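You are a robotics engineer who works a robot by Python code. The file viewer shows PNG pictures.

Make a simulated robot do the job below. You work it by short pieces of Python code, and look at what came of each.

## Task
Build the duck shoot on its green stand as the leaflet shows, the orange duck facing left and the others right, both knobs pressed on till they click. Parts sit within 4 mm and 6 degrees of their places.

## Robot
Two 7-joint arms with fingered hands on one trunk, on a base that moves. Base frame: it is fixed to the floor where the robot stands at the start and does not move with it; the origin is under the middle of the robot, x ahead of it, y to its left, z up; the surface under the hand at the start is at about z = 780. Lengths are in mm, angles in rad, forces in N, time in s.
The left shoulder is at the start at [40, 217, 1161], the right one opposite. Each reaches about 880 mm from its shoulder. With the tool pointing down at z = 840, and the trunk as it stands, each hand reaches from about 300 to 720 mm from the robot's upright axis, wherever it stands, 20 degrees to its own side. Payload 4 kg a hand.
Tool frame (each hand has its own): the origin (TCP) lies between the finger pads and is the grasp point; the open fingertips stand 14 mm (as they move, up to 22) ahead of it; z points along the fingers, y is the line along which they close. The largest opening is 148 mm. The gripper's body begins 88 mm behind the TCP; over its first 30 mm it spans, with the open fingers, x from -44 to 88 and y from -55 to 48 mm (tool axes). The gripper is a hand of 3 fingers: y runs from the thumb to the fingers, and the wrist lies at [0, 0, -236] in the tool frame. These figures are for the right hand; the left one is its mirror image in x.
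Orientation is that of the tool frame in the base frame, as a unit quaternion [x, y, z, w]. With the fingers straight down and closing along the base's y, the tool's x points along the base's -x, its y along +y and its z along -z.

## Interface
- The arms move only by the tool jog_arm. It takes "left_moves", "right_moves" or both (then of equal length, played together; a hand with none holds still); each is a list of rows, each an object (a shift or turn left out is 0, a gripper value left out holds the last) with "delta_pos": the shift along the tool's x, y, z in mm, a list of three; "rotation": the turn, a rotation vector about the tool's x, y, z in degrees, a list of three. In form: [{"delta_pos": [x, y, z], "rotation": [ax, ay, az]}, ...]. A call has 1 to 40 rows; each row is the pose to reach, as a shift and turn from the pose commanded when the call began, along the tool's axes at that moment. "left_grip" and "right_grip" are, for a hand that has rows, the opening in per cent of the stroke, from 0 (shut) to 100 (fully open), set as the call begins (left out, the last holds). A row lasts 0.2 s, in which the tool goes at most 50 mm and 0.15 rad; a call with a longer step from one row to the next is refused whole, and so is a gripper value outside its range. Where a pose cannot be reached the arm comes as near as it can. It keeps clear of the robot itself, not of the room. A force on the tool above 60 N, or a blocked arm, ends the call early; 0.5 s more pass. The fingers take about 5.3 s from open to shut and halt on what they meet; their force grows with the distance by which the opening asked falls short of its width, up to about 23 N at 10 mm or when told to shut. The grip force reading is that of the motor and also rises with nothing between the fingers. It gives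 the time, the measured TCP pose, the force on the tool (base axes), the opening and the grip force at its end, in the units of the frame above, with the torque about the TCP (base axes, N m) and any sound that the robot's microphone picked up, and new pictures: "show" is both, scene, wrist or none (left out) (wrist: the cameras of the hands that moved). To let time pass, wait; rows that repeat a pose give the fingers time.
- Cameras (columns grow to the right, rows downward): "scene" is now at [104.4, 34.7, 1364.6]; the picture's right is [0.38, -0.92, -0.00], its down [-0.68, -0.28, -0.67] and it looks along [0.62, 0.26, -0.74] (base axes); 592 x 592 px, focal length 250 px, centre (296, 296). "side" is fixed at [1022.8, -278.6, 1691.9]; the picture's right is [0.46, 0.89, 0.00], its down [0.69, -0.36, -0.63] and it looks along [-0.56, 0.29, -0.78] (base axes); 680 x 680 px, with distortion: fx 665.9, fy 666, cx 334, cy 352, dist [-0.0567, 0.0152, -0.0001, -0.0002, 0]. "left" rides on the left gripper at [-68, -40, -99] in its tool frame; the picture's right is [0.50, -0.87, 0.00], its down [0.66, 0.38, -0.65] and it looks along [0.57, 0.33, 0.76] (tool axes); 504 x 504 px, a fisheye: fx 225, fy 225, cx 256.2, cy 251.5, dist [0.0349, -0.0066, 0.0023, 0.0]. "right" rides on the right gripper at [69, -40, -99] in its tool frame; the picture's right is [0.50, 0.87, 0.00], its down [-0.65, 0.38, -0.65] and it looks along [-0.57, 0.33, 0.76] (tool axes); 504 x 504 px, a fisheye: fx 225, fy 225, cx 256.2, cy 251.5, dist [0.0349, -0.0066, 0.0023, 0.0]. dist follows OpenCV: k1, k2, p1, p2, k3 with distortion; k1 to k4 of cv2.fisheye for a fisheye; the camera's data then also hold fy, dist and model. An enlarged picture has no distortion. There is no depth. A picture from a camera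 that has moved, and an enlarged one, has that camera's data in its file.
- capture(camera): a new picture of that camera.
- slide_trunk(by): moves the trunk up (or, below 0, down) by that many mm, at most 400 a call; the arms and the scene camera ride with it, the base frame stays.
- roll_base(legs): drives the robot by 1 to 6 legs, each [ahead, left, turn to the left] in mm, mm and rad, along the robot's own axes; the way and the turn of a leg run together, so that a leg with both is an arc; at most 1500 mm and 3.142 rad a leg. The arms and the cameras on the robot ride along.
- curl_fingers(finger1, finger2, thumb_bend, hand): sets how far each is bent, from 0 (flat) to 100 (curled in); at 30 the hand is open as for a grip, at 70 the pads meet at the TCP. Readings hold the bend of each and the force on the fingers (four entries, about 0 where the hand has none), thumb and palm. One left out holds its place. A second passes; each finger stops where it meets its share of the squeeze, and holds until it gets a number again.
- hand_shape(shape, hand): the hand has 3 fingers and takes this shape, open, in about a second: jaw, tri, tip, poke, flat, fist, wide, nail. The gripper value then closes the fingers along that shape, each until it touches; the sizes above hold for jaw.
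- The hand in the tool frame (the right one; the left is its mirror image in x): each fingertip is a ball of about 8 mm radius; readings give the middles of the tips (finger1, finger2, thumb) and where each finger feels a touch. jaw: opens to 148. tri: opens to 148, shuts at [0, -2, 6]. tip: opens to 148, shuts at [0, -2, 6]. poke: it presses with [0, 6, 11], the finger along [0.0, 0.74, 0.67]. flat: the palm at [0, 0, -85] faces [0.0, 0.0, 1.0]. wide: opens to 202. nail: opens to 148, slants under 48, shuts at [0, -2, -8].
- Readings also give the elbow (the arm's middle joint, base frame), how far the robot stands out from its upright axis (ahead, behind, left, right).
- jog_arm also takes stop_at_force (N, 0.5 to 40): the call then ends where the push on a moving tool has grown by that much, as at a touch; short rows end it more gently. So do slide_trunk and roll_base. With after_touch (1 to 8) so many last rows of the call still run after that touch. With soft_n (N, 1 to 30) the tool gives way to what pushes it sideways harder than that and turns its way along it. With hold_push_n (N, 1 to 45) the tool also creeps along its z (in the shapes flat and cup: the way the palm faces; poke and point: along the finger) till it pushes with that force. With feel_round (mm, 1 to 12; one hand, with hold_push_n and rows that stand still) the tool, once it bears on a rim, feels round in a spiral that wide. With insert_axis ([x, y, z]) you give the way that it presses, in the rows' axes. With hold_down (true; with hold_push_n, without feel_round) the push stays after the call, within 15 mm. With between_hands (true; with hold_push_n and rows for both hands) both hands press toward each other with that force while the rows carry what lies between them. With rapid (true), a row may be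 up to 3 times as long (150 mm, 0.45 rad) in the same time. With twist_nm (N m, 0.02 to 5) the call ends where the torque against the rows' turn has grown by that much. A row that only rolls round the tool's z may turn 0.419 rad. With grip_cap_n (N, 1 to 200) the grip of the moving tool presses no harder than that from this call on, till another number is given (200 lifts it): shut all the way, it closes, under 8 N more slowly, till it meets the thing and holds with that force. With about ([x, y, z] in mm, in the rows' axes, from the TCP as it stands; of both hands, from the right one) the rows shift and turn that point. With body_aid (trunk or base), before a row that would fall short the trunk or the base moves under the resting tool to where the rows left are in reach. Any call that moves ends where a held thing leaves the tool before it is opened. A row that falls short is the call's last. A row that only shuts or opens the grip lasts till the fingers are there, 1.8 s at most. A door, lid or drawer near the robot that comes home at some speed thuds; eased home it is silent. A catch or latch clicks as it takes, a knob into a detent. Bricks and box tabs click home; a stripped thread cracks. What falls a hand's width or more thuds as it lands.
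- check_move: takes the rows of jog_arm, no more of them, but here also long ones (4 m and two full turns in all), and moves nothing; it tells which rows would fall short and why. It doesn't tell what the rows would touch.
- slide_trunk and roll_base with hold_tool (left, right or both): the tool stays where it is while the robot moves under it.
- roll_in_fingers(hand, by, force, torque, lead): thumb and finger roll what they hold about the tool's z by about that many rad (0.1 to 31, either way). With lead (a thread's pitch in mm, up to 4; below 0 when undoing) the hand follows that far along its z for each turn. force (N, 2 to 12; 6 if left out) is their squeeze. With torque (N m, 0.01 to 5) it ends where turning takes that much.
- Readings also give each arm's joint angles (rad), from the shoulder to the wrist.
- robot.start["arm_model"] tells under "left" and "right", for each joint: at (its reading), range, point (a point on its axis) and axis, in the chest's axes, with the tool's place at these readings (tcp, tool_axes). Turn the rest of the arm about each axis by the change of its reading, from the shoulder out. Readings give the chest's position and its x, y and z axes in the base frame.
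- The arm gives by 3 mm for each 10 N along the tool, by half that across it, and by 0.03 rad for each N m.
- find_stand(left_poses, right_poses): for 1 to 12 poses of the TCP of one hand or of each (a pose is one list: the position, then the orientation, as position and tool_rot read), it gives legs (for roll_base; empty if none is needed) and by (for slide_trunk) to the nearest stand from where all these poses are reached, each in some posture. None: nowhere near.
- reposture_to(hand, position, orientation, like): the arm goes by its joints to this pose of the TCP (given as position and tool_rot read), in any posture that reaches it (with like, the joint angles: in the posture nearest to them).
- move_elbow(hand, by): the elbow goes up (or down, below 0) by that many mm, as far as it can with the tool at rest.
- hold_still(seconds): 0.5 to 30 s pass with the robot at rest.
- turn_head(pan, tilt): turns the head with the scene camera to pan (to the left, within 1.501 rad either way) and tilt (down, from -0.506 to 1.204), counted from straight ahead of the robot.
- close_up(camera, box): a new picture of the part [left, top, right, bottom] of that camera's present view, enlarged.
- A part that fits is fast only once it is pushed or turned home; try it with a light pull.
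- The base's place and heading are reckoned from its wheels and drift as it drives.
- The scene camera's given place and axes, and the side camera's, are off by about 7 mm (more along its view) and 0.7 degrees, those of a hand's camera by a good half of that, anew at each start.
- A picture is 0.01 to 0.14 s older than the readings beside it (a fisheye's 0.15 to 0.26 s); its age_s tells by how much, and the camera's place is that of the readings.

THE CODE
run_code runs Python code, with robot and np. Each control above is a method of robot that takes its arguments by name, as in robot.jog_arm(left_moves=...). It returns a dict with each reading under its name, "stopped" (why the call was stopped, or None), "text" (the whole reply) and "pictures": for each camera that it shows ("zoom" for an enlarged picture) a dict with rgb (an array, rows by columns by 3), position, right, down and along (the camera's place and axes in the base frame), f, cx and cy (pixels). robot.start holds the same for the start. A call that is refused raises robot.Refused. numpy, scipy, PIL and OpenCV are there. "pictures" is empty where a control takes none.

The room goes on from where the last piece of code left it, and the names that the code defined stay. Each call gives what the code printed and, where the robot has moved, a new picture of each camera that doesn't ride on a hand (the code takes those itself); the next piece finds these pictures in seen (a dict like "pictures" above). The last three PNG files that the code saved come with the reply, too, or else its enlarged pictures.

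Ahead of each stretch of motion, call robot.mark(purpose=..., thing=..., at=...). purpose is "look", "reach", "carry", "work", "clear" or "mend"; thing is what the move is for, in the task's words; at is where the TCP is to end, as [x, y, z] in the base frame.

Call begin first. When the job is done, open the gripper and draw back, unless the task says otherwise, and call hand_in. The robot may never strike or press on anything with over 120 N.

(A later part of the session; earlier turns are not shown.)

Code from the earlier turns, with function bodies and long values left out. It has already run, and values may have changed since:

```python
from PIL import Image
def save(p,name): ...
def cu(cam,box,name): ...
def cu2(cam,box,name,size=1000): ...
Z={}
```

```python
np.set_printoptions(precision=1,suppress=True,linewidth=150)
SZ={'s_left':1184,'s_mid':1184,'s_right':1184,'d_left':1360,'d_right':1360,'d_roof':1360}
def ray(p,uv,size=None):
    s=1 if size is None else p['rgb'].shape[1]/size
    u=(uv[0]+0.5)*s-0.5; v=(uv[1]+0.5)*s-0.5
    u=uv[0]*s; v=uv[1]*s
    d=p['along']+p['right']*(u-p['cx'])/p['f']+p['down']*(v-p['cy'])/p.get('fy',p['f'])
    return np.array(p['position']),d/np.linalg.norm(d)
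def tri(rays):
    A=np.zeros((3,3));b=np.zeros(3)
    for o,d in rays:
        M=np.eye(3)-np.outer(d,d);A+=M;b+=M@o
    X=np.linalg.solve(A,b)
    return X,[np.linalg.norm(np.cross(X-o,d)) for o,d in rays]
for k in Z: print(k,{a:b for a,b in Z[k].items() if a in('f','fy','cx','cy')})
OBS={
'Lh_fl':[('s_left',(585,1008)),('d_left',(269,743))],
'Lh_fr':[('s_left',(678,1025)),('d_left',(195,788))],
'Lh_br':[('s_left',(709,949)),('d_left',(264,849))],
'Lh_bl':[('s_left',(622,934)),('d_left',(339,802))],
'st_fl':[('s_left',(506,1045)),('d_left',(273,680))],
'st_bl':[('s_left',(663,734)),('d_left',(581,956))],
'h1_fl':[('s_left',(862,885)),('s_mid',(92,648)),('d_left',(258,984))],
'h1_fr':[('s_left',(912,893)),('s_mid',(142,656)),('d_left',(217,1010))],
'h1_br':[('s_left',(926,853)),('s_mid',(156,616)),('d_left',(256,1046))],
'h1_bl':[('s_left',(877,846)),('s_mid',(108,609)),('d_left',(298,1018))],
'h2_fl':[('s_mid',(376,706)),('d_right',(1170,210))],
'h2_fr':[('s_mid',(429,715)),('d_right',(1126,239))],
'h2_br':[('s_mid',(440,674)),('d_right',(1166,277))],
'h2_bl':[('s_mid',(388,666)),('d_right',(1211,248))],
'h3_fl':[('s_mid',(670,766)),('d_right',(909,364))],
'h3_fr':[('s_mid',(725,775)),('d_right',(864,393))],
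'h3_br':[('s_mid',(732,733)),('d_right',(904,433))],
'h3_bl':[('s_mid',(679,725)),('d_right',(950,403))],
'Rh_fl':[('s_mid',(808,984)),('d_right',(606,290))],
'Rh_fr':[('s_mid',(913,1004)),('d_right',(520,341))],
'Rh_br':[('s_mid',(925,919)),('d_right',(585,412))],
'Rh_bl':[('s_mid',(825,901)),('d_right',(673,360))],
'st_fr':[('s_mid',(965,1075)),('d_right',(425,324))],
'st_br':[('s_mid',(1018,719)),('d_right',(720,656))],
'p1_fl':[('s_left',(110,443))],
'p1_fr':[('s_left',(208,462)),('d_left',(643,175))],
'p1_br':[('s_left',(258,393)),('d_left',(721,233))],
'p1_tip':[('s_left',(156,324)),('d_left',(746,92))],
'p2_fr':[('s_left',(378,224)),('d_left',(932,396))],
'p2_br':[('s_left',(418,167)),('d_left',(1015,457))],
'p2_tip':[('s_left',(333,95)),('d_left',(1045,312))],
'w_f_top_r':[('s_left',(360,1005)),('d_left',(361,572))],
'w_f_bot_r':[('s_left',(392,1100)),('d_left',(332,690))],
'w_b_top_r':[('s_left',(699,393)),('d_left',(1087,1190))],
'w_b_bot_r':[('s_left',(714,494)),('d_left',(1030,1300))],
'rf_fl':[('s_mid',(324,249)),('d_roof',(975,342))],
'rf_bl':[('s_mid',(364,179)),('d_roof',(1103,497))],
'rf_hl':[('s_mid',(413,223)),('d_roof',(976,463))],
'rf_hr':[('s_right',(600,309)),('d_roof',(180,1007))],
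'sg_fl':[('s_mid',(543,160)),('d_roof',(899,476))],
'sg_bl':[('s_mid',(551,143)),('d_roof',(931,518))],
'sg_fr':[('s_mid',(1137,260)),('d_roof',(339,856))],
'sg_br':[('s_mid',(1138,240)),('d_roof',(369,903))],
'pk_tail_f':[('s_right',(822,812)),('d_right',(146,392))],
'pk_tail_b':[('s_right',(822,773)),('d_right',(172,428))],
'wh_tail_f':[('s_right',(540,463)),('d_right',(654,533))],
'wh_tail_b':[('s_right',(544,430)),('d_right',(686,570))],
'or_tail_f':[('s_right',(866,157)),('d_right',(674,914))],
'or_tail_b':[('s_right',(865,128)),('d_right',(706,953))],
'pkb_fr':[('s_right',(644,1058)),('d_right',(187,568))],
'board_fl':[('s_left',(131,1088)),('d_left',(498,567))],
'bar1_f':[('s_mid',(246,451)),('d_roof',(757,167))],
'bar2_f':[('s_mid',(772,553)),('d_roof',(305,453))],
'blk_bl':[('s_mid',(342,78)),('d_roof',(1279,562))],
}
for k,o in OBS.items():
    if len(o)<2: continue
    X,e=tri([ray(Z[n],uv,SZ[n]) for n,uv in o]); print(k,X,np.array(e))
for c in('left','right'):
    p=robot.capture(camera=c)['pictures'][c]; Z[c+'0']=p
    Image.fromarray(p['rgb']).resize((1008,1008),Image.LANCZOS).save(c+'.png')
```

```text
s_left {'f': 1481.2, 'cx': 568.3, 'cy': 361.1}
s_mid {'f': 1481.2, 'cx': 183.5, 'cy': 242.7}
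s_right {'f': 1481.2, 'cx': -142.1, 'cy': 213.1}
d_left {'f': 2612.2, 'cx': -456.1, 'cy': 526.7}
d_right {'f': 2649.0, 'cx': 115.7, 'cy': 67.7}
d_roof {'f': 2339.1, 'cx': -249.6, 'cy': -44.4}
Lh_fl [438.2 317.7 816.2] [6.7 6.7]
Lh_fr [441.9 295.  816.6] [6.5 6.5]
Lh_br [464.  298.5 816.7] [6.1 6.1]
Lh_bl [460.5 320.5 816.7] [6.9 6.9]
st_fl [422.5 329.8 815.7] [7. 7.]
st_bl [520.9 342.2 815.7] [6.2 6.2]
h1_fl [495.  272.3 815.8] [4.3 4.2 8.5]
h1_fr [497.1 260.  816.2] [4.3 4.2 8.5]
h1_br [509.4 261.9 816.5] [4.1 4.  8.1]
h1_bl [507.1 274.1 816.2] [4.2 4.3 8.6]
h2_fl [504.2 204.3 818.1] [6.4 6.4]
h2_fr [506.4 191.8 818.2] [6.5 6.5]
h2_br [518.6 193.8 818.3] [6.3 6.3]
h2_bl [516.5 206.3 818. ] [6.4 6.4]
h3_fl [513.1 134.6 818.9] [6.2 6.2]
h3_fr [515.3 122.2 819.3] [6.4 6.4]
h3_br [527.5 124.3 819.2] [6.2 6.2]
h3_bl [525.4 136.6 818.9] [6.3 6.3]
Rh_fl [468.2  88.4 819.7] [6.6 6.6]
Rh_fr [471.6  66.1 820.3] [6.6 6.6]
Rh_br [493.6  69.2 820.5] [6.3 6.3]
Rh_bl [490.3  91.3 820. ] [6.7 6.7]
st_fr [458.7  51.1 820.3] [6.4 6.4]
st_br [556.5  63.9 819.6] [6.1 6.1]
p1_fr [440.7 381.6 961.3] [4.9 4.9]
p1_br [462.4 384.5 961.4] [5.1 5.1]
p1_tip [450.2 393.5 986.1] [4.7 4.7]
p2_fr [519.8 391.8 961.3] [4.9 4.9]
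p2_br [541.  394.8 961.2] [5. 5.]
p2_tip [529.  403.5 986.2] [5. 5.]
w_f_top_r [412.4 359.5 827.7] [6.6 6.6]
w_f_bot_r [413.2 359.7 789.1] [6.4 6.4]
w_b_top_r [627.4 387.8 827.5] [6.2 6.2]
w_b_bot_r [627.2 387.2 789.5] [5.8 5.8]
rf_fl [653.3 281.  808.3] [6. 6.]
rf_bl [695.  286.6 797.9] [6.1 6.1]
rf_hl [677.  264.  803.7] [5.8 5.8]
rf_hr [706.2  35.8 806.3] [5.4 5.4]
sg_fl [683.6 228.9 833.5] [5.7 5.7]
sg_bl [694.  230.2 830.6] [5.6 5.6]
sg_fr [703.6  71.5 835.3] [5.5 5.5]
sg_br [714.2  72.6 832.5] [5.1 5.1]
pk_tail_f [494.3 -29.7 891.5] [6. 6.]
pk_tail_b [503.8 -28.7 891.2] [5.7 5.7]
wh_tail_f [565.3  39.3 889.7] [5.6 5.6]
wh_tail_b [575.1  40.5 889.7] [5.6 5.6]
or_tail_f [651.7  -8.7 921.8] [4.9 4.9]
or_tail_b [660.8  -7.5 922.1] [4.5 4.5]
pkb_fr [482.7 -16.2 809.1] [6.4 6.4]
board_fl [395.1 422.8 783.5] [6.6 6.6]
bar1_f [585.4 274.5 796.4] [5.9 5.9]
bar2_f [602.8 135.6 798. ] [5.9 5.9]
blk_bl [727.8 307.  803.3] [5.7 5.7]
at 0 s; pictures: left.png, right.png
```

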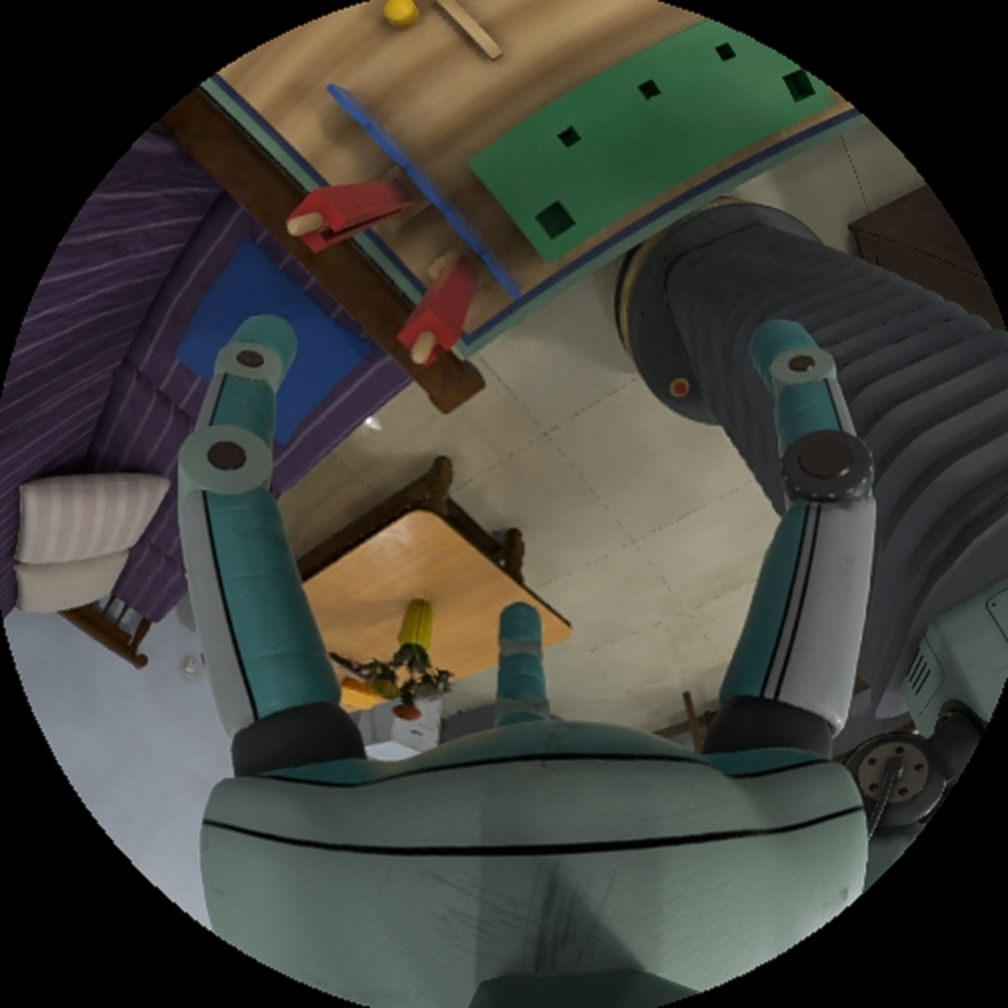

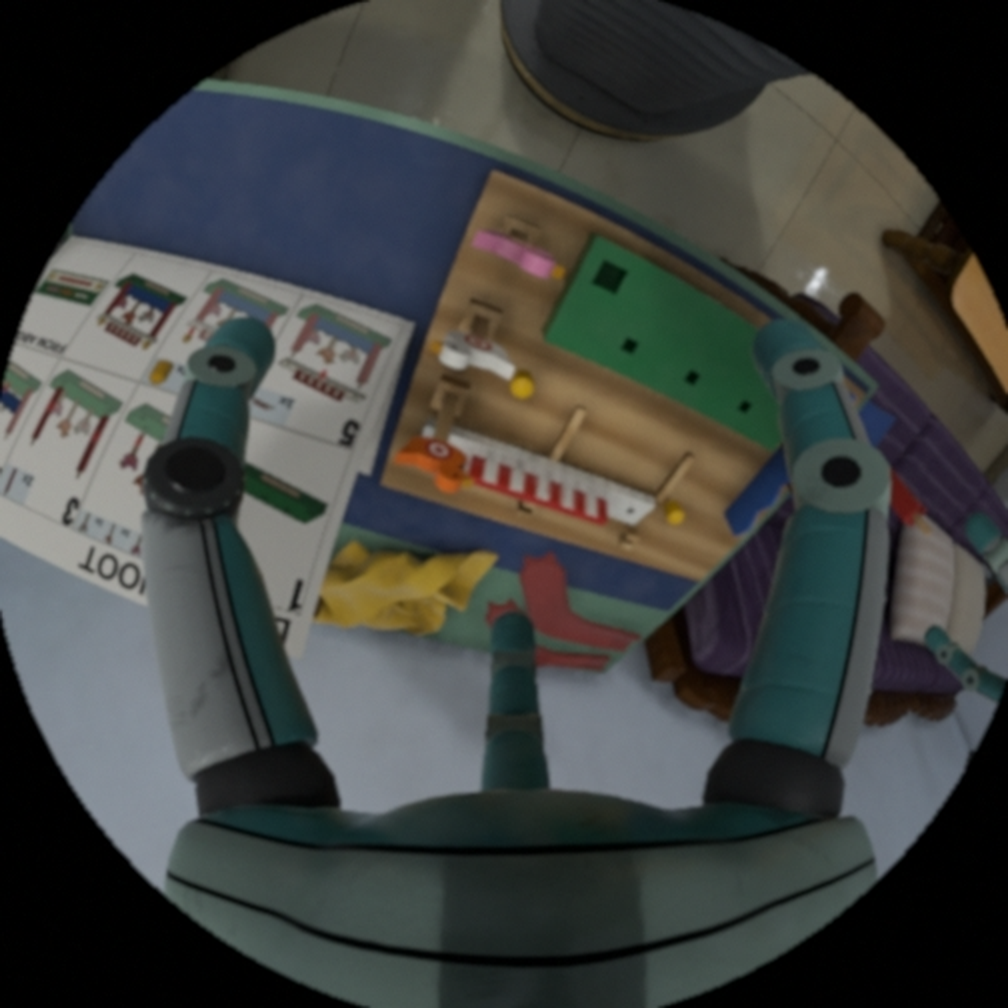

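```python
Z['l_st']=cu2('left',[225,0,415,150],'a.png',1008); SZ['l_st']=1008
Z['l_po']=cu2('left',[130,35,290,195],'b.png',1008); SZ['l_po']=1008
Z['r_st']=cu2('right',[190,80,400,290],'c.png',1008); SZ['r_st']=1008
for k in ('l_st','l_po','r_st'): print(k,{a:(b if a!='rgb' else b.shape) for a,b in Z[k].items()})
```

```text
l_st {'position': array([ 493.4,  315.4, 1169.7]), 'right': array([-0.5, -0.9,  0. ]), 'down': array([-0.7,  0.4,  0.7]), 'along': array([-0.6,  0.3, -0.8]), 'f': 211.8, 'cx': 49.5, 'cy': 454.1, 'age_s': 0.179, 'rgb': (504, 504, 3)}
l_po {'position': array([ 493.4,  315.4, 1169.7]), 'right': array([-0.5, -0.9,  0. ]), 'down': array([-0.7,  0.4,  0.7]), 'along': array([-0.6,  0.3, -0.8]), 'f': 375.2, 'cx': 386.7, 'cy': 600.6, 'age_s': 0.179, 'rgb': (504, 504, 3)}
r_st {'position': array([ 453. ,  -28.9, 1189.2]), 'right': array([-0.5,  0.9, -0. ]), 'down': array([0.7, 0.4, 0.7]), 'along': array([ 0.6,  0.3, -0.8]), 'f': 385.2, 'cx': 143.9, 'cy': 427.7, 'age_s': 0.225, 'rgb': (504, 504, 3)}
at 0 s; pictures: a.png, b.png, c.png
```

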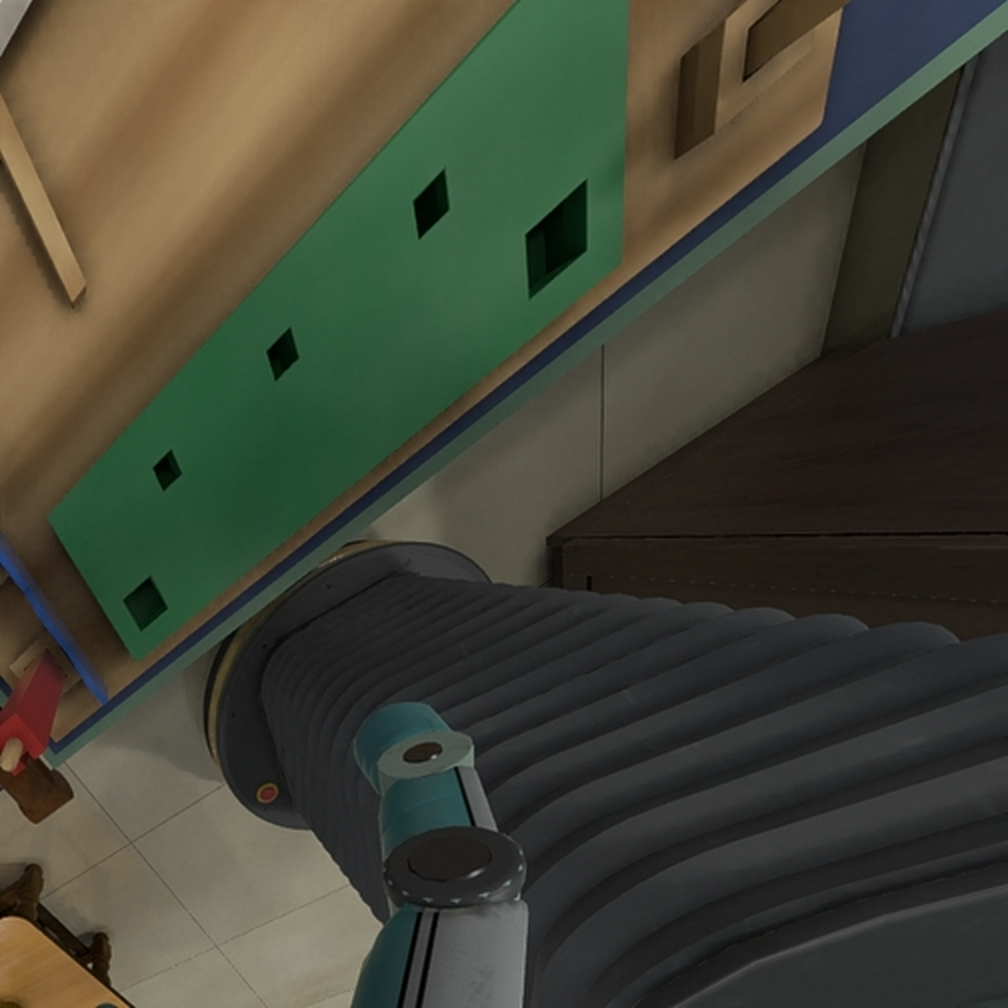

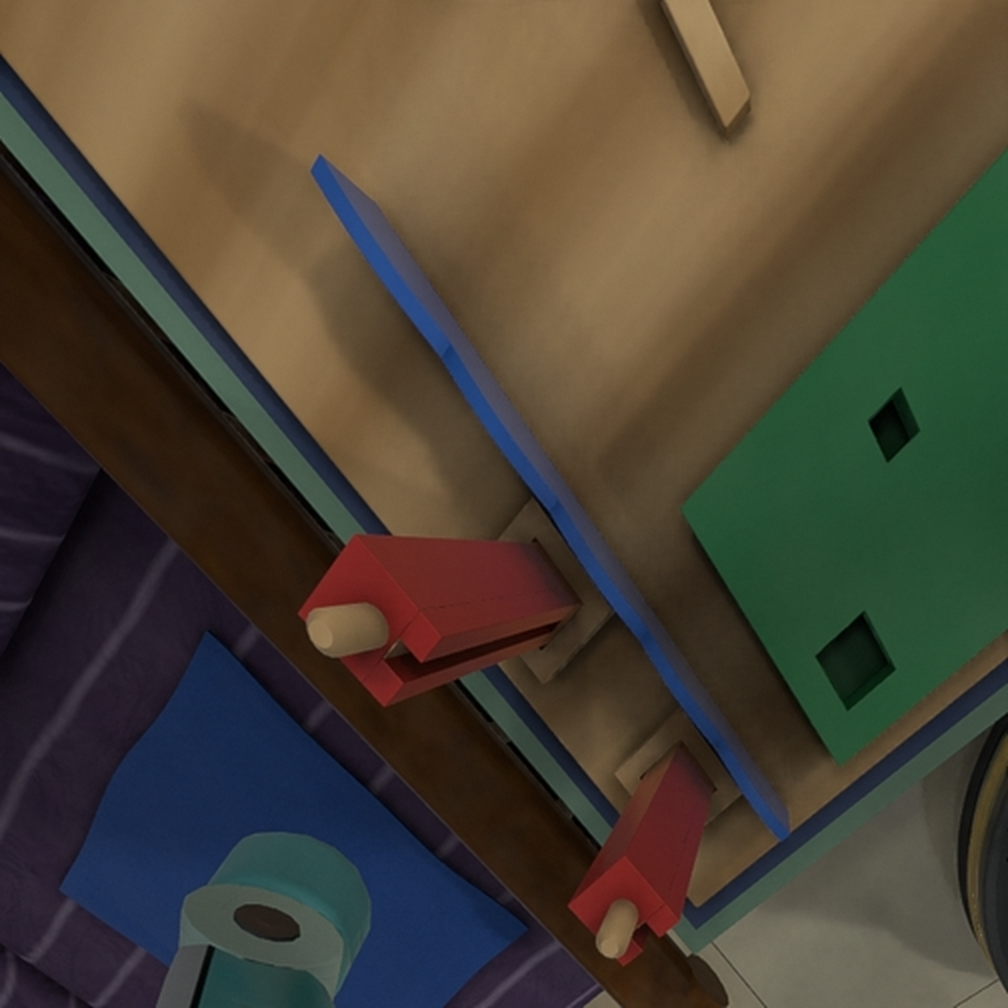

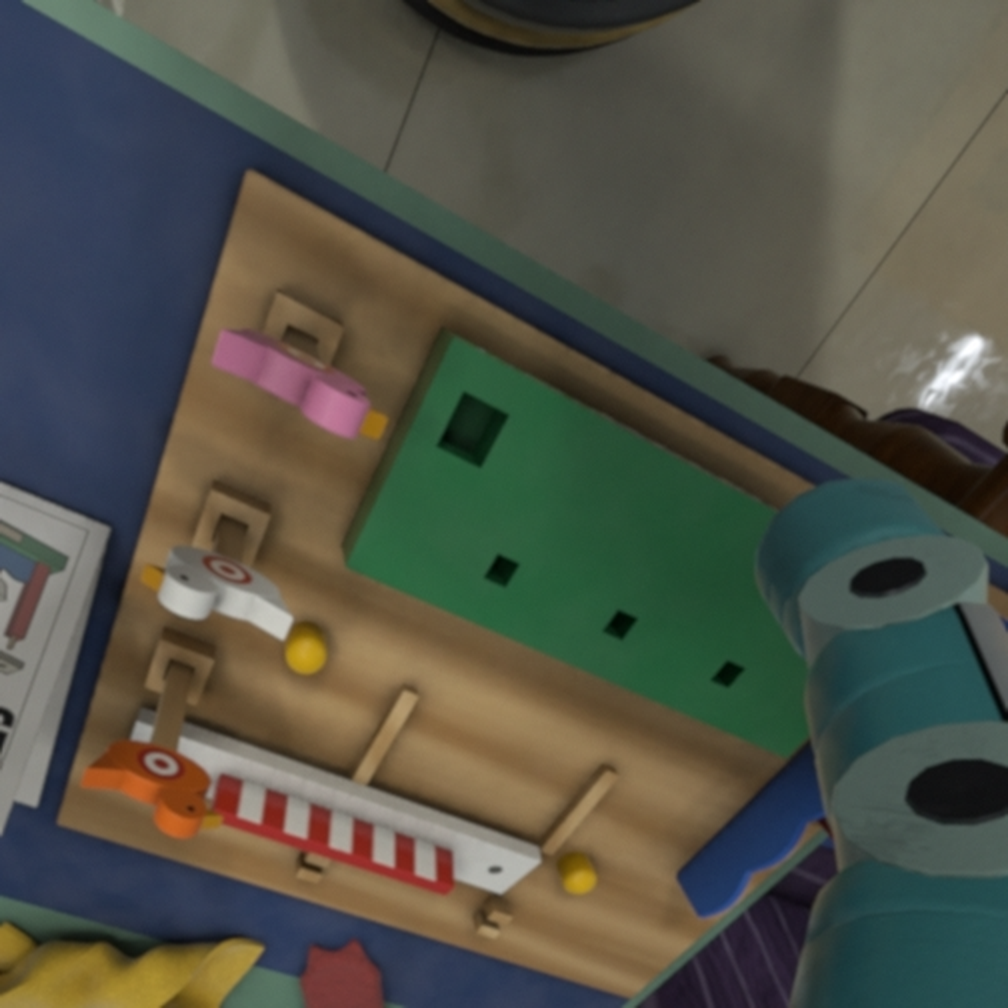

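```python
from scipy.optimize import least_squares
from scipy.spatial.transform import Rotation as Rot
import cv2
def add(k,n,uv): OBS.setdefault(k,[]).append((n,uv))
for k,uv in {'Rh_fl':(529,299),'Rh_fr':(588,251),'Rh_br':(587,179),'Rh_bl':(526,235),'h3_fl':(418,239),'h3_fr':(450,208),'h3_br':(445,169),'h3_bl':(413,202),
 'h2_fl':(275,380),'h2_fr':(299,357),'h2_br':(291,327),'h2_bl':(267,352),'st_fr':(622,263)}.items(): add(k,'l_st',uv)
for k,uv in {'Lh_fl':(848,710),'Lh_fr':(895,669),'Lh_br':(864,612),'Lh_bl':(816,655),'h1_fl':(888,462),'h1_fr':(919,430),'h1_br':(901,388),'h1_bl':(868,422),
 'st_fl':(838,768),'st_bl':(682,511),'p2_fr':(441,637),'p2_br':(357,535),'p2_bl':(298,613),'p2_fl':(386,707),'p2_tip':(322,635),'p1_br':(623,856),'p1_fr':(679,917),'p1_bl':(568,907),'p1_fl':(625,965),'p1_tip':(607,946),
 'w_b_top_r':(320,154),'w_f_top_r':(790,833),'bar1_f':(749,96)}.items(): add(k,'l_po',uv)
add('p2_fl','s_left',(287,208)); add('p2_bl','d_left',(1090,412)); add('p1_bl','d_left',(795,190))
for k,uv in {'Rh_fl':(510,413),'Rh_fr':(465,391),'Rh_br':(437,444),'Rh_bl':(481,467),'h3_fl':(520,563),'h3_fr':(497,553),'h3_br':(484,577),'h3_bl':(506,588),
 'h2_fl':(637,619),'h2_fr':(618,609),'h2_br':(602,631),'h2_bl':(622,640),'h1_fl':(745,669),'h1_fr':(727,660),'h1_br':(710,679),'h1_bl':(728,688),'st_fr':(454,335),'st_br':(348,568),
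 'rf_hl':(495,870),'rf_fl':(541,857),'rf_bl':(502,895),'w_b_bot_r':(678,878),'w_b_top_r':(699,915)}.items(): add(k,'r_st',uv)
CAM={k:('scene' if k[0]=='s' else 'side' if k[0]=='d' else 'left' if k[0]=='l' else 'right') for k in SZ}
def camRt(p,e=None):
    R=np.stack([p['right'],p['down'],p['along']],1)
    U,_,Vt=np.linalg.svd(R);R=U@Vt
    t=np.array(p['position'],float)
    if e is not None:
        t=t+R@e[:3]; R=R@Rot.from_rotvec(e[3:]*1e-3).as_matrix()
    return R,t
def projRt(p,R,t,X,size=None):
    s=1 if size is None else size/p['rgb'].shape[1]
    Y=(np.atleast_2d(X)-t)@R
    return np.stack([p['f']*Y[:,0]/Y[:,2]+p['cx'],p.get('fy',p['f'])*Y[:,1]/Y[:,2]+p['cy']],1)*s
names=[k for k,o in OBS.items() if len({CAM[n] for n,_ in o})>1]
X0=np.array([tri([ray(Z[n],uv,SZ[n]) for n,uv in OBS[k]])[0] for k in names])
cams=['scene','side','left','right']
top=[i for i,k in enumerate(names) if k[:2] in('Lh','Rh','h1','h2','h3','st')]
def res(x,det=False):
    E=dict(zip(cams,x[:24].reshape(4,6))); X=x[24:].reshape(-1,3)
    RT={n:camRt(Z[n],E[CAM[n]]) for n in SZ}
    r=[];lab=[]
    for i,k in enumerate(names):
        for n,uv in OBS[k]:
            d=projRt(Z[n],*RT[n],X[i],SZ[n])[0]-uv
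            r+=list(d/1.0); lab.append((k,n,d))
    for c in cams:
        s=1 if c in('scene','side') else .55
        r+=list(E[c]/(s*np.array([4,4,7,7,7,7])))
    r+=list((X[top,2]-X[top,2].mean())/0.1)
    return lab if det else np.array(r)
sol=least_squares(res,np.r_[np.zeros(24),X0.ravel()],loss='soft_l1',f_scale=2)
E=dict(zip(cams,sol.x[:24].reshape(4,6))); P0=dict(zip(names,sol.x[24:].reshape(-1,3)))
print(E)
L=res(sol.x,True); print('rms',np.sqrt(np.mean([d@d for _,_,d in L])))
print([(k,n,d) for k,n,d in L if d@d>5])
cen=lambda h:np.mean([P0[h+'_'+s] for s in('fl','fr','br','bl')],0)
v=cen('Lh')-cen('Rh'); yaw=np.arctan2(-v[0],v[1]); C0=cen('st'); print('yaw',np.degrees(yaw),C0)
Rb=Rot.from_euler('z',yaw).as_matrix()
for k in names: print(k,P0[k],(P0[k]-C0)@Rb)
```

```text
{'scene': array([-6.5,  2.4,  5.9, 11.3,  7.3, 10.6]), 'side': array([-1.6,  0.9,  1.2, -0.4, -4.9,  3.9]), 'left': array([ 0.4,  1.2, -4.8, -0.5, -2.5, -4.4]), 'right': array([-1. ,  0.1,  2.8,  3.8,  3.9, -2.3])}
rms 1.1608545279103535
[('Lh_bl', 'd_left', array([-1.7,  2.8])), ('st_fl', 's_left', array([-2.3, -1.9])), ('st_bl', 'l_po', array([-0.9, -2.7])), ('st_br', 'r_st', array([-2.5, -1.8])), ('p1_fr', 'l_po', array([-0.3,  2.5])), ('w_b_bot_r', 'r_st', array([-2.1, -1. ])), ('rf_fl', 'r_st', array([0.5, 2.9])), ('bar1_f', 's_mid', array([-1.1,  2. ])), ('bar1_f', 'l_po', array([ 2.2, -1.2]))]
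yaw 7.156907459757955 [490.2 193.5 821.5]
Lh_fl [439.8 313.  821.6] [-35.1 124.8   0. ]
Lh_fr [443.1 290.9 821.6] [-34.6 102.5   0. ]
Lh_br [465.  294.1 821.6] [-12.5 103.    0. ]
Lh_bl [462.  315.8 821.6] [-12.8 124.8   0.1]
st_fl [424.1 325.  821.5] [-49.2 138.6   0. ]
st_bl [521.7 336.7 821.5] [ 49.1 138.1  -0. ]
h1_fl [496.3 270.1 821.5] [15.6 75.2 -0. ]
h1_fr [498.2 258.  821.6] [16. 63.  0.]
h1_br [510.3 259.8 821.6] [28.2 63.3  0.1]
h1_bl [508.3 271.9 821.6] [27.7 75.5  0.1]
h2_fl [504.9 201.4 821.6] [15.5  6.   0. ]
h2_fr [506.8 189.1 821.6] [15.9 -6.5  0. ]
h2_br [518.9 190.9 821.6] [28.2 -6.2  0. ]
h2_bl [517.  203.3 821.6] [27.8  6.3  0. ]
h3_fl [513.4 132.5 821.5] [ 15.4 -63.4   0. ]
h3_fr [515.4 120.3 821.6] [ 15.9 -75.8   0. ]
h3_br [527.5 122.2 821.6] [ 28.2 -75.4   0. ]
h3_bl [525.5 134.5 821.5] [ 27.7 -63.    0. ]
Rh_fl [468.3  87.2 821.5] [ -35.  -102.8    0. ]
Rh_fr [471.4  65.1 821.6] [ -34.6 -125.1    0. ]
Rh_br [493.4  67.9 821.6] [ -12.5 -125.     0.1]
Rh_bl [490.3  90.  821.6] [ -12.8 -102.7    0. ]
st_fr [458.6  50.1 821.5] [ -49.2 -138.3    0. ]
st_br [556.3  62.3 821.5] [  49.3 -138.4   -0. ]
p1_fl [438.7 396.9 965.8] [-25.7 208.2 144.3]
p1_fr [441.8 375.8 965.1] [-25.3 186.9 143.6]
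p1_br [463.1 378.8 965.1] [ -3.8 187.2 143.6]
p1_tip [451.2 387.8 989.5] [-14.5 197.6 168. ]
p2_fr [520.3 385.9 965. ] [ 53.8 187.1 143.4]
p2_br [541.4 388.6 965. ] [ 75.1 187.2 143.5]
p2_tip [529.3 397.5 989.6] [ 64.2 197.5 168.1]
w_f_top_r [414.4 353.8 833.6] [-55.2 168.5  12.1]
w_f_bot_r [415.4 354.  795.7] [-54.2 168.5 -25.8]
w_b_top_r [628.2 380.8 833.8] [160.3 168.6  12.3]
w_b_bot_r [627.8 380.2 796.2] [159.8 168.1 -25.4]
rf_fl [653.4 276.  813.1] [172.2  61.5  -8.5]
rf_bl [695.  281.1 803.4] [214.1  61.4 -18.2]
rf_hl [677.  259.  808.6] [193.5  41.6 -13. ]
rf_hr [705.7  33.2 808.5] [ 193.8 -186.   -13. ]
sg_fl [683.4 224.5 837.5] [195.5   6.7  15.9]
sg_bl [693.8 225.7 834.7] [206.    6.6  13.2]
sg_fr [703.1  68.7 837.6] [ 195.7 -150.4   16. ]
sg_br [713.6  69.6 834.9] [ 206.2 -150.8   13.3]
pk_tail_f [493.5 -30.3 890.9] [ -24.6 -222.5   69.4]
pk_tail_b [503.  -29.3 890.7] [ -15.1 -222.7   69.1]
wh_tail_f [564.6  37.9 890.3] [  54.5 -163.7   68.8]
wh_tail_b [574.5  38.9 890.4] [  64.4 -163.9   68.9]
or_tail_f [650.9 -10.5 922.1] [ 134.  -222.5  100.6]
or_tail_b [659.9  -9.4 922.5] [ 143.1 -222.5  100.9]
pkb_fr [482.4 -16.8 809.4] [ -33.9 -207.8  -12.1]
board_fl [398.1 415.5 791.3] [-63.7 231.7 -30.2]
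bar1_f [585.8 270.4 800.7] [104.4  64.4 -20.8]
bar2_f [602.8 132.9 800.9] [104.1 -74.2 -20.6]
blk_bl [727.7 300.9 808.9] [249.   76.9 -12.6]
p2_bl [538.9 409.7 965.6] [ 75.2 208.4 144.1]
p2_fl [517.1 406.7 965.8] [ 53.3 208.1 144.3]
p1_bl [459.8 400.4 965. ] [ -4.3 209.1 143.5]
at 0 s; pictures: none, as the robot has not moved
```

```python
def rayE(p,cam,uv,size=None,RT=None):
    R,t=camRt(p,E[cam]) if RT is None else RT
    s=1 if size is None else p['rgb'].shape[1]/size
    d=R@np.array([(uv[0]*s-p['cx'])/p['f'],(uv[1]*s-p['cy'])/p.get('fy',p['f']),1]); return t,d/np.linalg.norm(d)
def ry(n,uv): return rayE(Z[n],CAM[n],uv,SZ[n])
toB=lambda X:(np.array(X)-C0)@Rb
toW=lambda U:C0+np.array(U)@Rb.T
def hit(r,axis,val):
    o,d=toB(r[0]),r[1]@Rb
    return o+d*(val-o[axis])/d[axis]
def T(*o):
    X,e=tri([ry(n,uv) for n,uv in o]); return toB(X),np.array(e)
print('pink target f',hit(ry('s_right',(644,841)),0,-25.3),'b',hit(ry('d_right',(307,419)),0,-14.5))
print('white target f',T(('s_right',(660,548)),('r_st',(227,570))),'b',hit(ry('d_right',(557,708)),0,64.5))
print('or target f',T(('s_right',(708,199)),('r_st',(161,763))),'b',hit(ry('d_right',(843,930)),0,143.5))
print('pink holder',[hit(ry('s_right',uv),2,-12.3) for uv in [(503,1033),(644,1058),(518,919),(543,1007),(611,1020),(548,955)]])
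print('pink stick',[hit(ry('s_right',uv),2,-12.3) for uv in [(549,1003),(609,1014)]],[hit(ry('d_right',uv),2,-12.3) for uv in [(246,570),(281,613),(331,584)]])
print('white stick',[hit(ry('d_right',uv),2,-12.3) for uv in [(481,852),(521,901),(570,868)]])
print('white holder',[hit(ry('d_right',uv),2,-12.3) for uv in [(417,848),(508,956),(631,879),(473,854),(518,905),(574,870)]])
print('holder bottom',hit(ry('d_right',(506,998)),0,72.8))
print('knob R',T(('s_right',(366,530)),('r_st',(306,653))))
print('knob L',T(('s_mid',(202,222)),('r_st',(578,877)),('d_roof',(1108,303))))
S0=robot.start['pictures']
pl={'position':S0['scene']['position'],'right':S0['scene']['right'],'down':S0['scene']['down'],'along':S0['scene']['along'],'f':715.6,'cx':-254.5,'cy':303.1,'rgb':S0['scene']['rgb']}
X,e=tri([rayE(pl,'scene',(91,62)),ry('d_right',(1037,1081))]);print('leaflet top-left',toB(X),e)
print('leaflet bottom-left',T(('s_right',(815,718)),('r_st',(112,527))))
# floor and furniture
def side_ray(uv):
    p=S0['side'];K=np.array([[p['f'],0,p['cx']],[0,p['fy'],p['cy']],[0,0,1]])
    n=cv2.undistortPoints(np.array([[uv]],float),K,p['dist'])[0,0];R,t=camRt(p,E['side']);d=R@np.r_[n,1];return t,d/np.linalg.norm(d)
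def onz(r,z): return r[0]+r[1]*(z-r[0][2])/r[1][2]
print('coffee legs',onz(side_ray((425,245)),0),onz(side_ray((495,300)),0))
print('coffee corner',[onz(side_ray((517,243)),z) for z in(400,450,500)],[onz(side_ray((403,160)),z) for z in(400,450,500)])
print('table corner',onz(ry('s_left',(20,1165)),780))
print('table leg',onz(rayE(S0['scene'],'scene',(248,403)),0))
Z['d_rh']=cu2('side',[280,170,450,340],'a.png',1360)
Z['d_lh']=cu2('side',[460,70,610,220],'b.png',1360)
Z['s_rh']=cu2('scene',[355,140,485,270],'c.png',1184)
```

```text
pink target f [ -25.3 -193.4   50.1] b [ -14.5 -192.6   48.8]
white target f (array([  54.5, -193.1,   49.5]), array([0.1, 0.1])) b [  64.5 -192.1   47.9]
or target f (array([ 133.7, -193.1,   81.6]), array([0.2, 0.2])) b [ 143.5 -191.7   78.8]
pink holder [array([ -35.1, -178.3,  -12.3]), array([ -33.7, -207.6,  -12.3]), array([  -5.2, -179.3,  -12.3]), array([ -26.4, -186.1,  -12.3]), array([ -26. , -200.4,  -12.3]), array([ -12.9, -186.3,  -12.3])]
pink stick [array([ -25.1, -187.3,  -12.3]), array([ -24.6, -199.9,  -12.3])] [array([ -26.9, -198.4,  -12.3]), array([ -14.4, -198.6,  -12.3]), array([ -14.4, -186.4,  -12.3])]
white stick [array([  52.8, -198.5,  -12.3]), array([  65.9, -198.6,  -12.3]), array([  65.4, -186.5,  -12.3])]
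white holder [array([  45.1, -208.1,  -12.3]), array([  74.2, -207.8,  -12.3]), array([  74. , -178.4,  -12.3]), array([  52.3, -200. ,  -12.3]), array([  66.3, -199.6,  -12.3]), array([  66.2, -186.1,  -12.3])]
holder bottom [  72.8 -206.4  -31.6]
knob R (array([ 103.6, -134.6,  -15.9]), array([0.3, 0.3]))
knob L (array([179.8,  98.3, -14.6]), array([0.9, 0.8, 0.1]))
leaflet top-left [ 236.5 -247.1  222.7] [np.float64(0.38881116338067806), np.float64(0.38881116338068544)]
leaflet bottom-left (array([  88.3, -247.5,  -35.6]), array([0.1, 0.1]))
coffee legs [-495.6  878.2   -0. ] [-141.8  942.9    0. ]
coffee corner [array([-21.2, 844.6, 400. ]), array([ 19.3, 801. , 450. ]), array([ 59.7, 757.5, 500. ])] [array([-518.5,  761.8,  400. ]), array([-458.8,  721.4,  450. ]), array([-399.1,  681.1,  500. ])]
table corner [375.7 434.3 780. ]
table leg [463.9 463.8   0. ]
at 0 s; pictures: a.png, b.png, c.png
```

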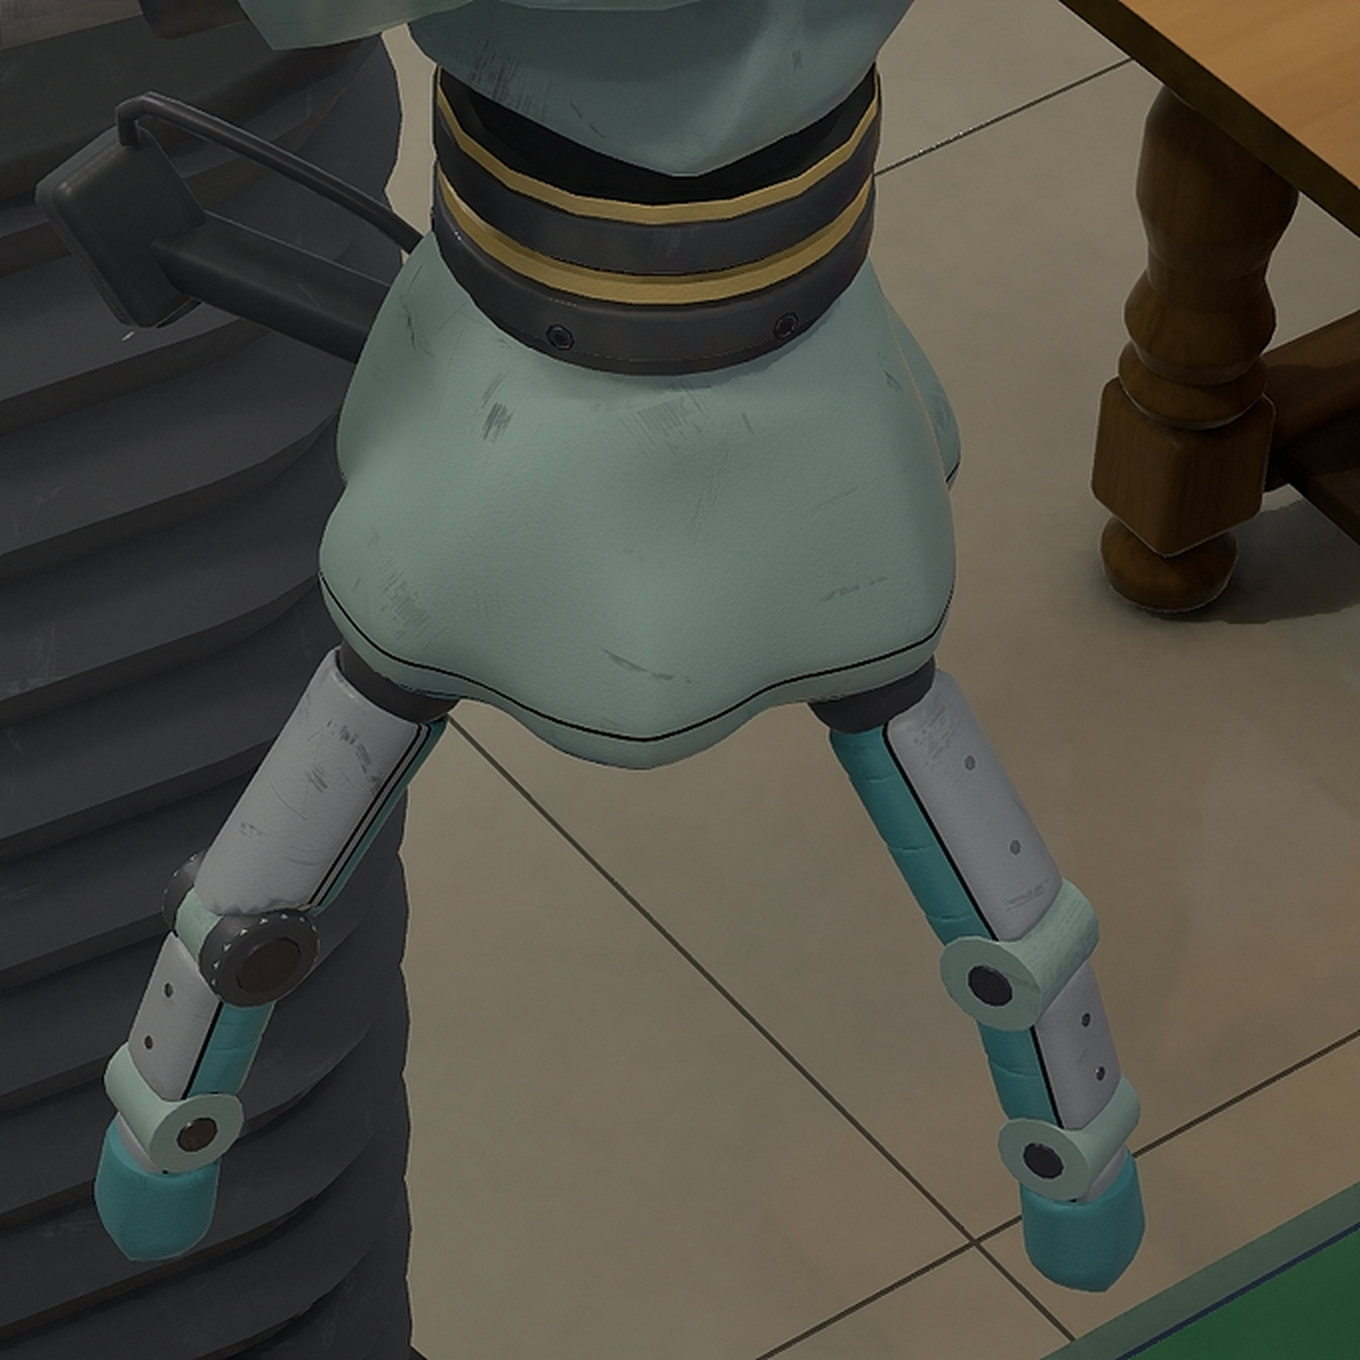

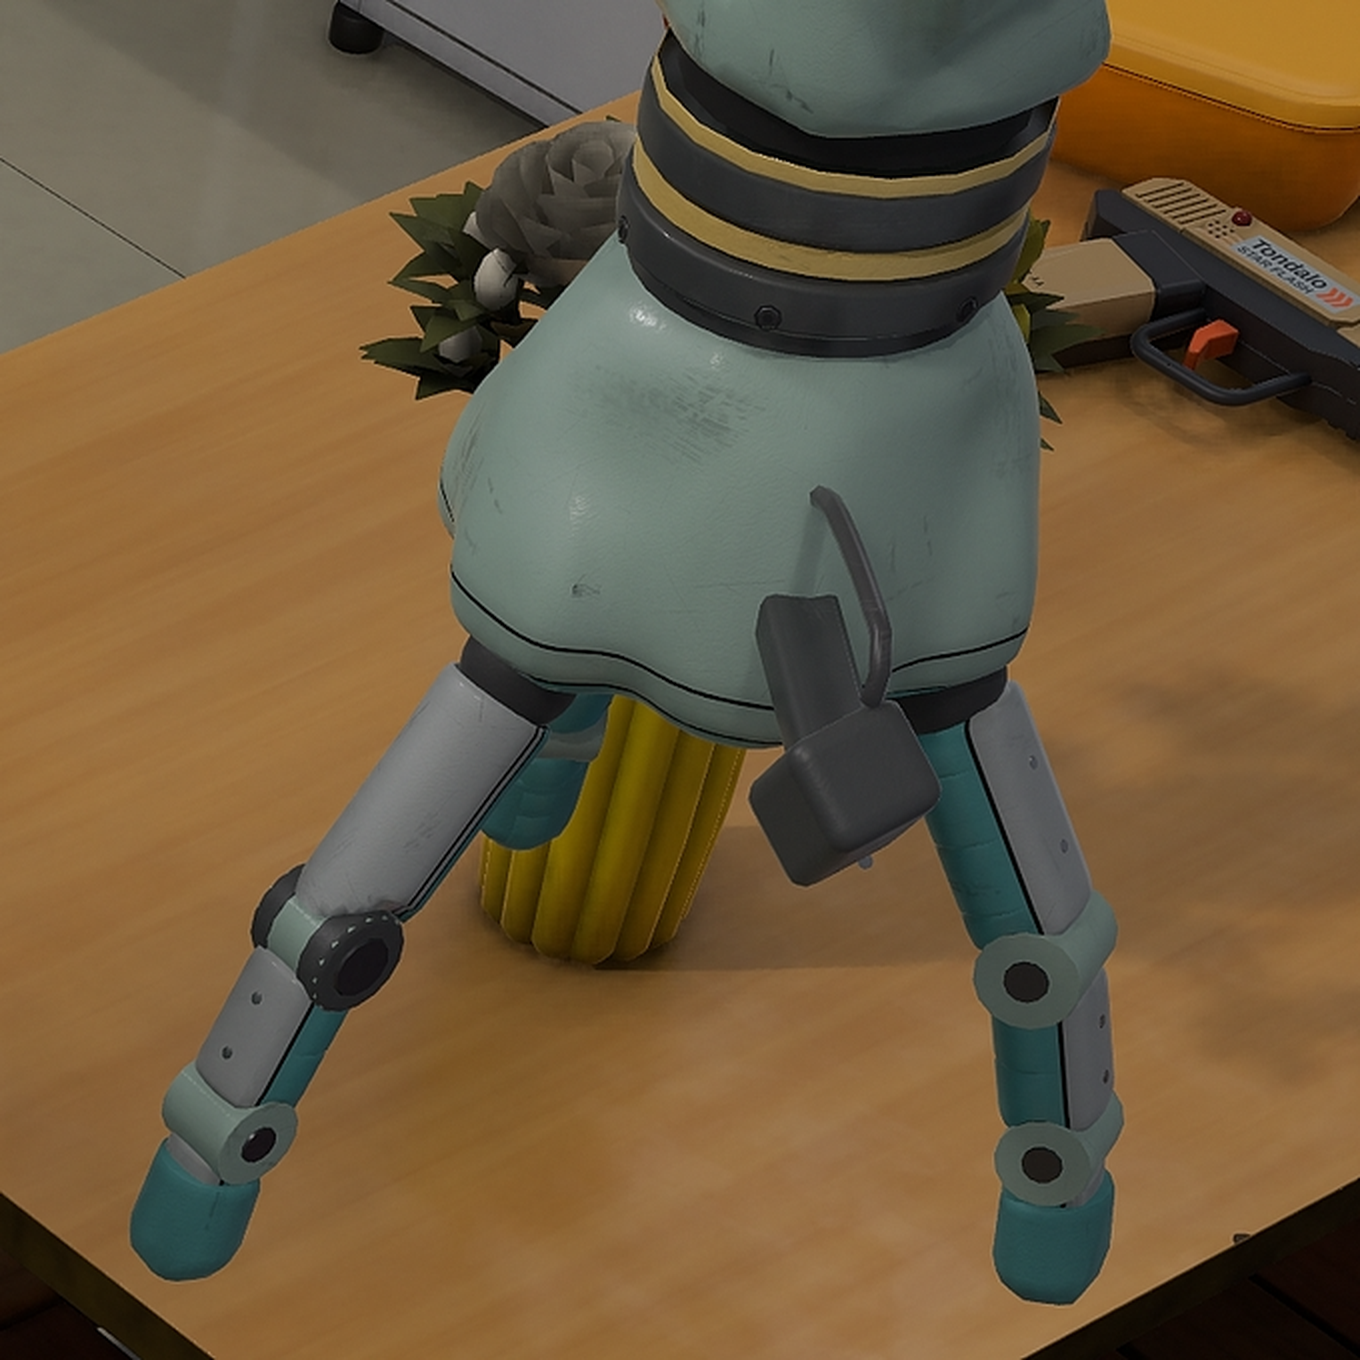

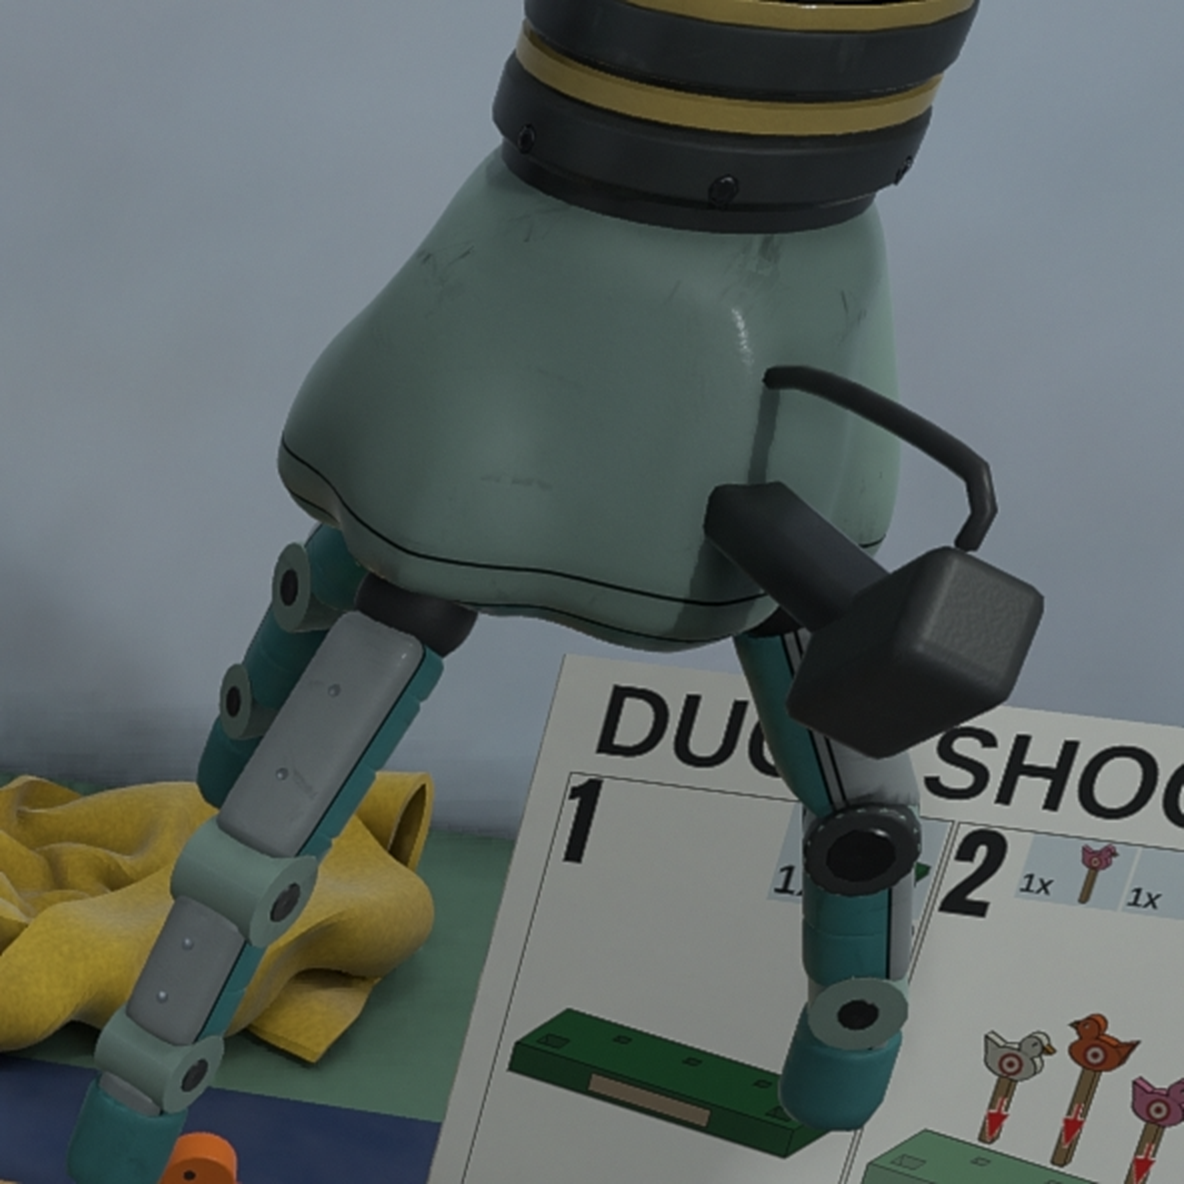

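```python
def Rtool(psi,tilt=(0,0,0)):
    # tool y along direction psi (deg, from ahead), z down; then extra rotation vector (deg) in the same frame
    a=np.radians(psi); y=np.array([np.cos(a),np.sin(a),0]); z=np.array([0,0,-1.]); x=np.cross(y,z)
    return Rot.from_rotvec(np.radians(tilt)).as_matrix()@np.stack([x,y,z],1)
st=robot.start
def pose(h,r=None):
    r=st if r is None else r
    return np.array(r[h+'_position'],float),Rot.from_quat(r[h+'_tool_rot']).as_matrix()
def row(p0,R0,p,R):
    return {'delta_pos':[float(a) for a in R0.T@(np.array(p)-p0)],'rotation':[float(a) for a in Rot.from_matrix(R0.T@R).as_rotvec(degrees=True)]}
print(st['right_tool_rot'].tolist() if hasattr(st['right_tool_rot'],'tolist') else st['right_tool_rot'],st['right_position'])
off=np.array([380,0,821.5])
p0,R0=pose('right')
seq=[((55,-193,170),180),((55,-193,57),180),((55,-193,120),180),((17,69,120),180),((17,69,62),180),((134,-193,170),180),((134,-193,88),180),((17,0,95),180),((-25,-193,57),180),((-25,-193,150),180),((0,-130,150),270),((27,-69,150),359),((27,-69,62),359),((27,-69,180),270),((190,-72,150),180)]
rows=[row(p0,R0,off+p,Rtool(a)) for p,a in seq]+[row(p0,R0,off+(195,-72,10),Rtool(180,(0,13,0))),row(p0,R0,off+(-29,0,210),Rtool(180)),row(p0,R0,off+(104,-135,-8),Rtool(180)),row(p0,R0,off+(-24,-114,180),Rtool(180))]
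print(robot.check_move(right_moves=rows[:8])['text'])
print(robot.check_move(right_moves=rows[8:13])['text'])
print(robot.check_move(right_moves=rows[14:])['text'])
p0,R0=pose('left')
seq=[((-15,198,220),90),((-15,198,130),90),((-24,114,180),180),((-24,114,135),180),((64,198,220),180),((64,198,130),180),((52,171,20),90),((180,98,-8),180)]
print(robot.check_move(left_moves=[row(p0,R0,off+p,Rtool(a)) for p,a in seq])['text'])
```

```text
[0.0, 1.0, 0.0, -0.001] [521.6, 9.6, 1089.9]
every row is in reach
right fingertips at the last pose, as now bent (base frame): [[355.0, -72.0, 911.0], [355.0, 70.0, 911.0], [478.0, -1.0, 911.0]]
right hand would fall short: row 4, 5 (row 4: joint 5, 7 at its end (1 is at the shoulder); short by 8.0 mm and 0.489 rad; another posture of the arm reaches the last pose; with body_aid the robot looks for a place from which the rows are in reach)
right fingertips at the last pose, as now bent (base frame): [[448.0, 1.0, 878.0], [446.0, -141.0, 878.0], [324.0, -68.0, 878.0]]
every row is in reach
right fingertips at the last pose, as now bent (base frame): [[314.0, -186.0, 996.0], [314.0, -44.0, 996.0], [437.0, -115.0, 996.0]]
left hand would fall short: row 3, 4, 7, 8 (row 3: joint 1, 2 at its end (1 is at the shoulder); short by 4.0 mm and 0.035 rad; another posture of the arm reaches the last pose; with body_aid the robot looks for a place from which the rows are in reach)
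left fingertips at the last pose, as now bent (base frame): [[518.0, 169.0, 809.0], [518.0, 27.0, 809.0], [641.0, 98.0, 809.0]]
at 0 s; pictures: scene, side
```

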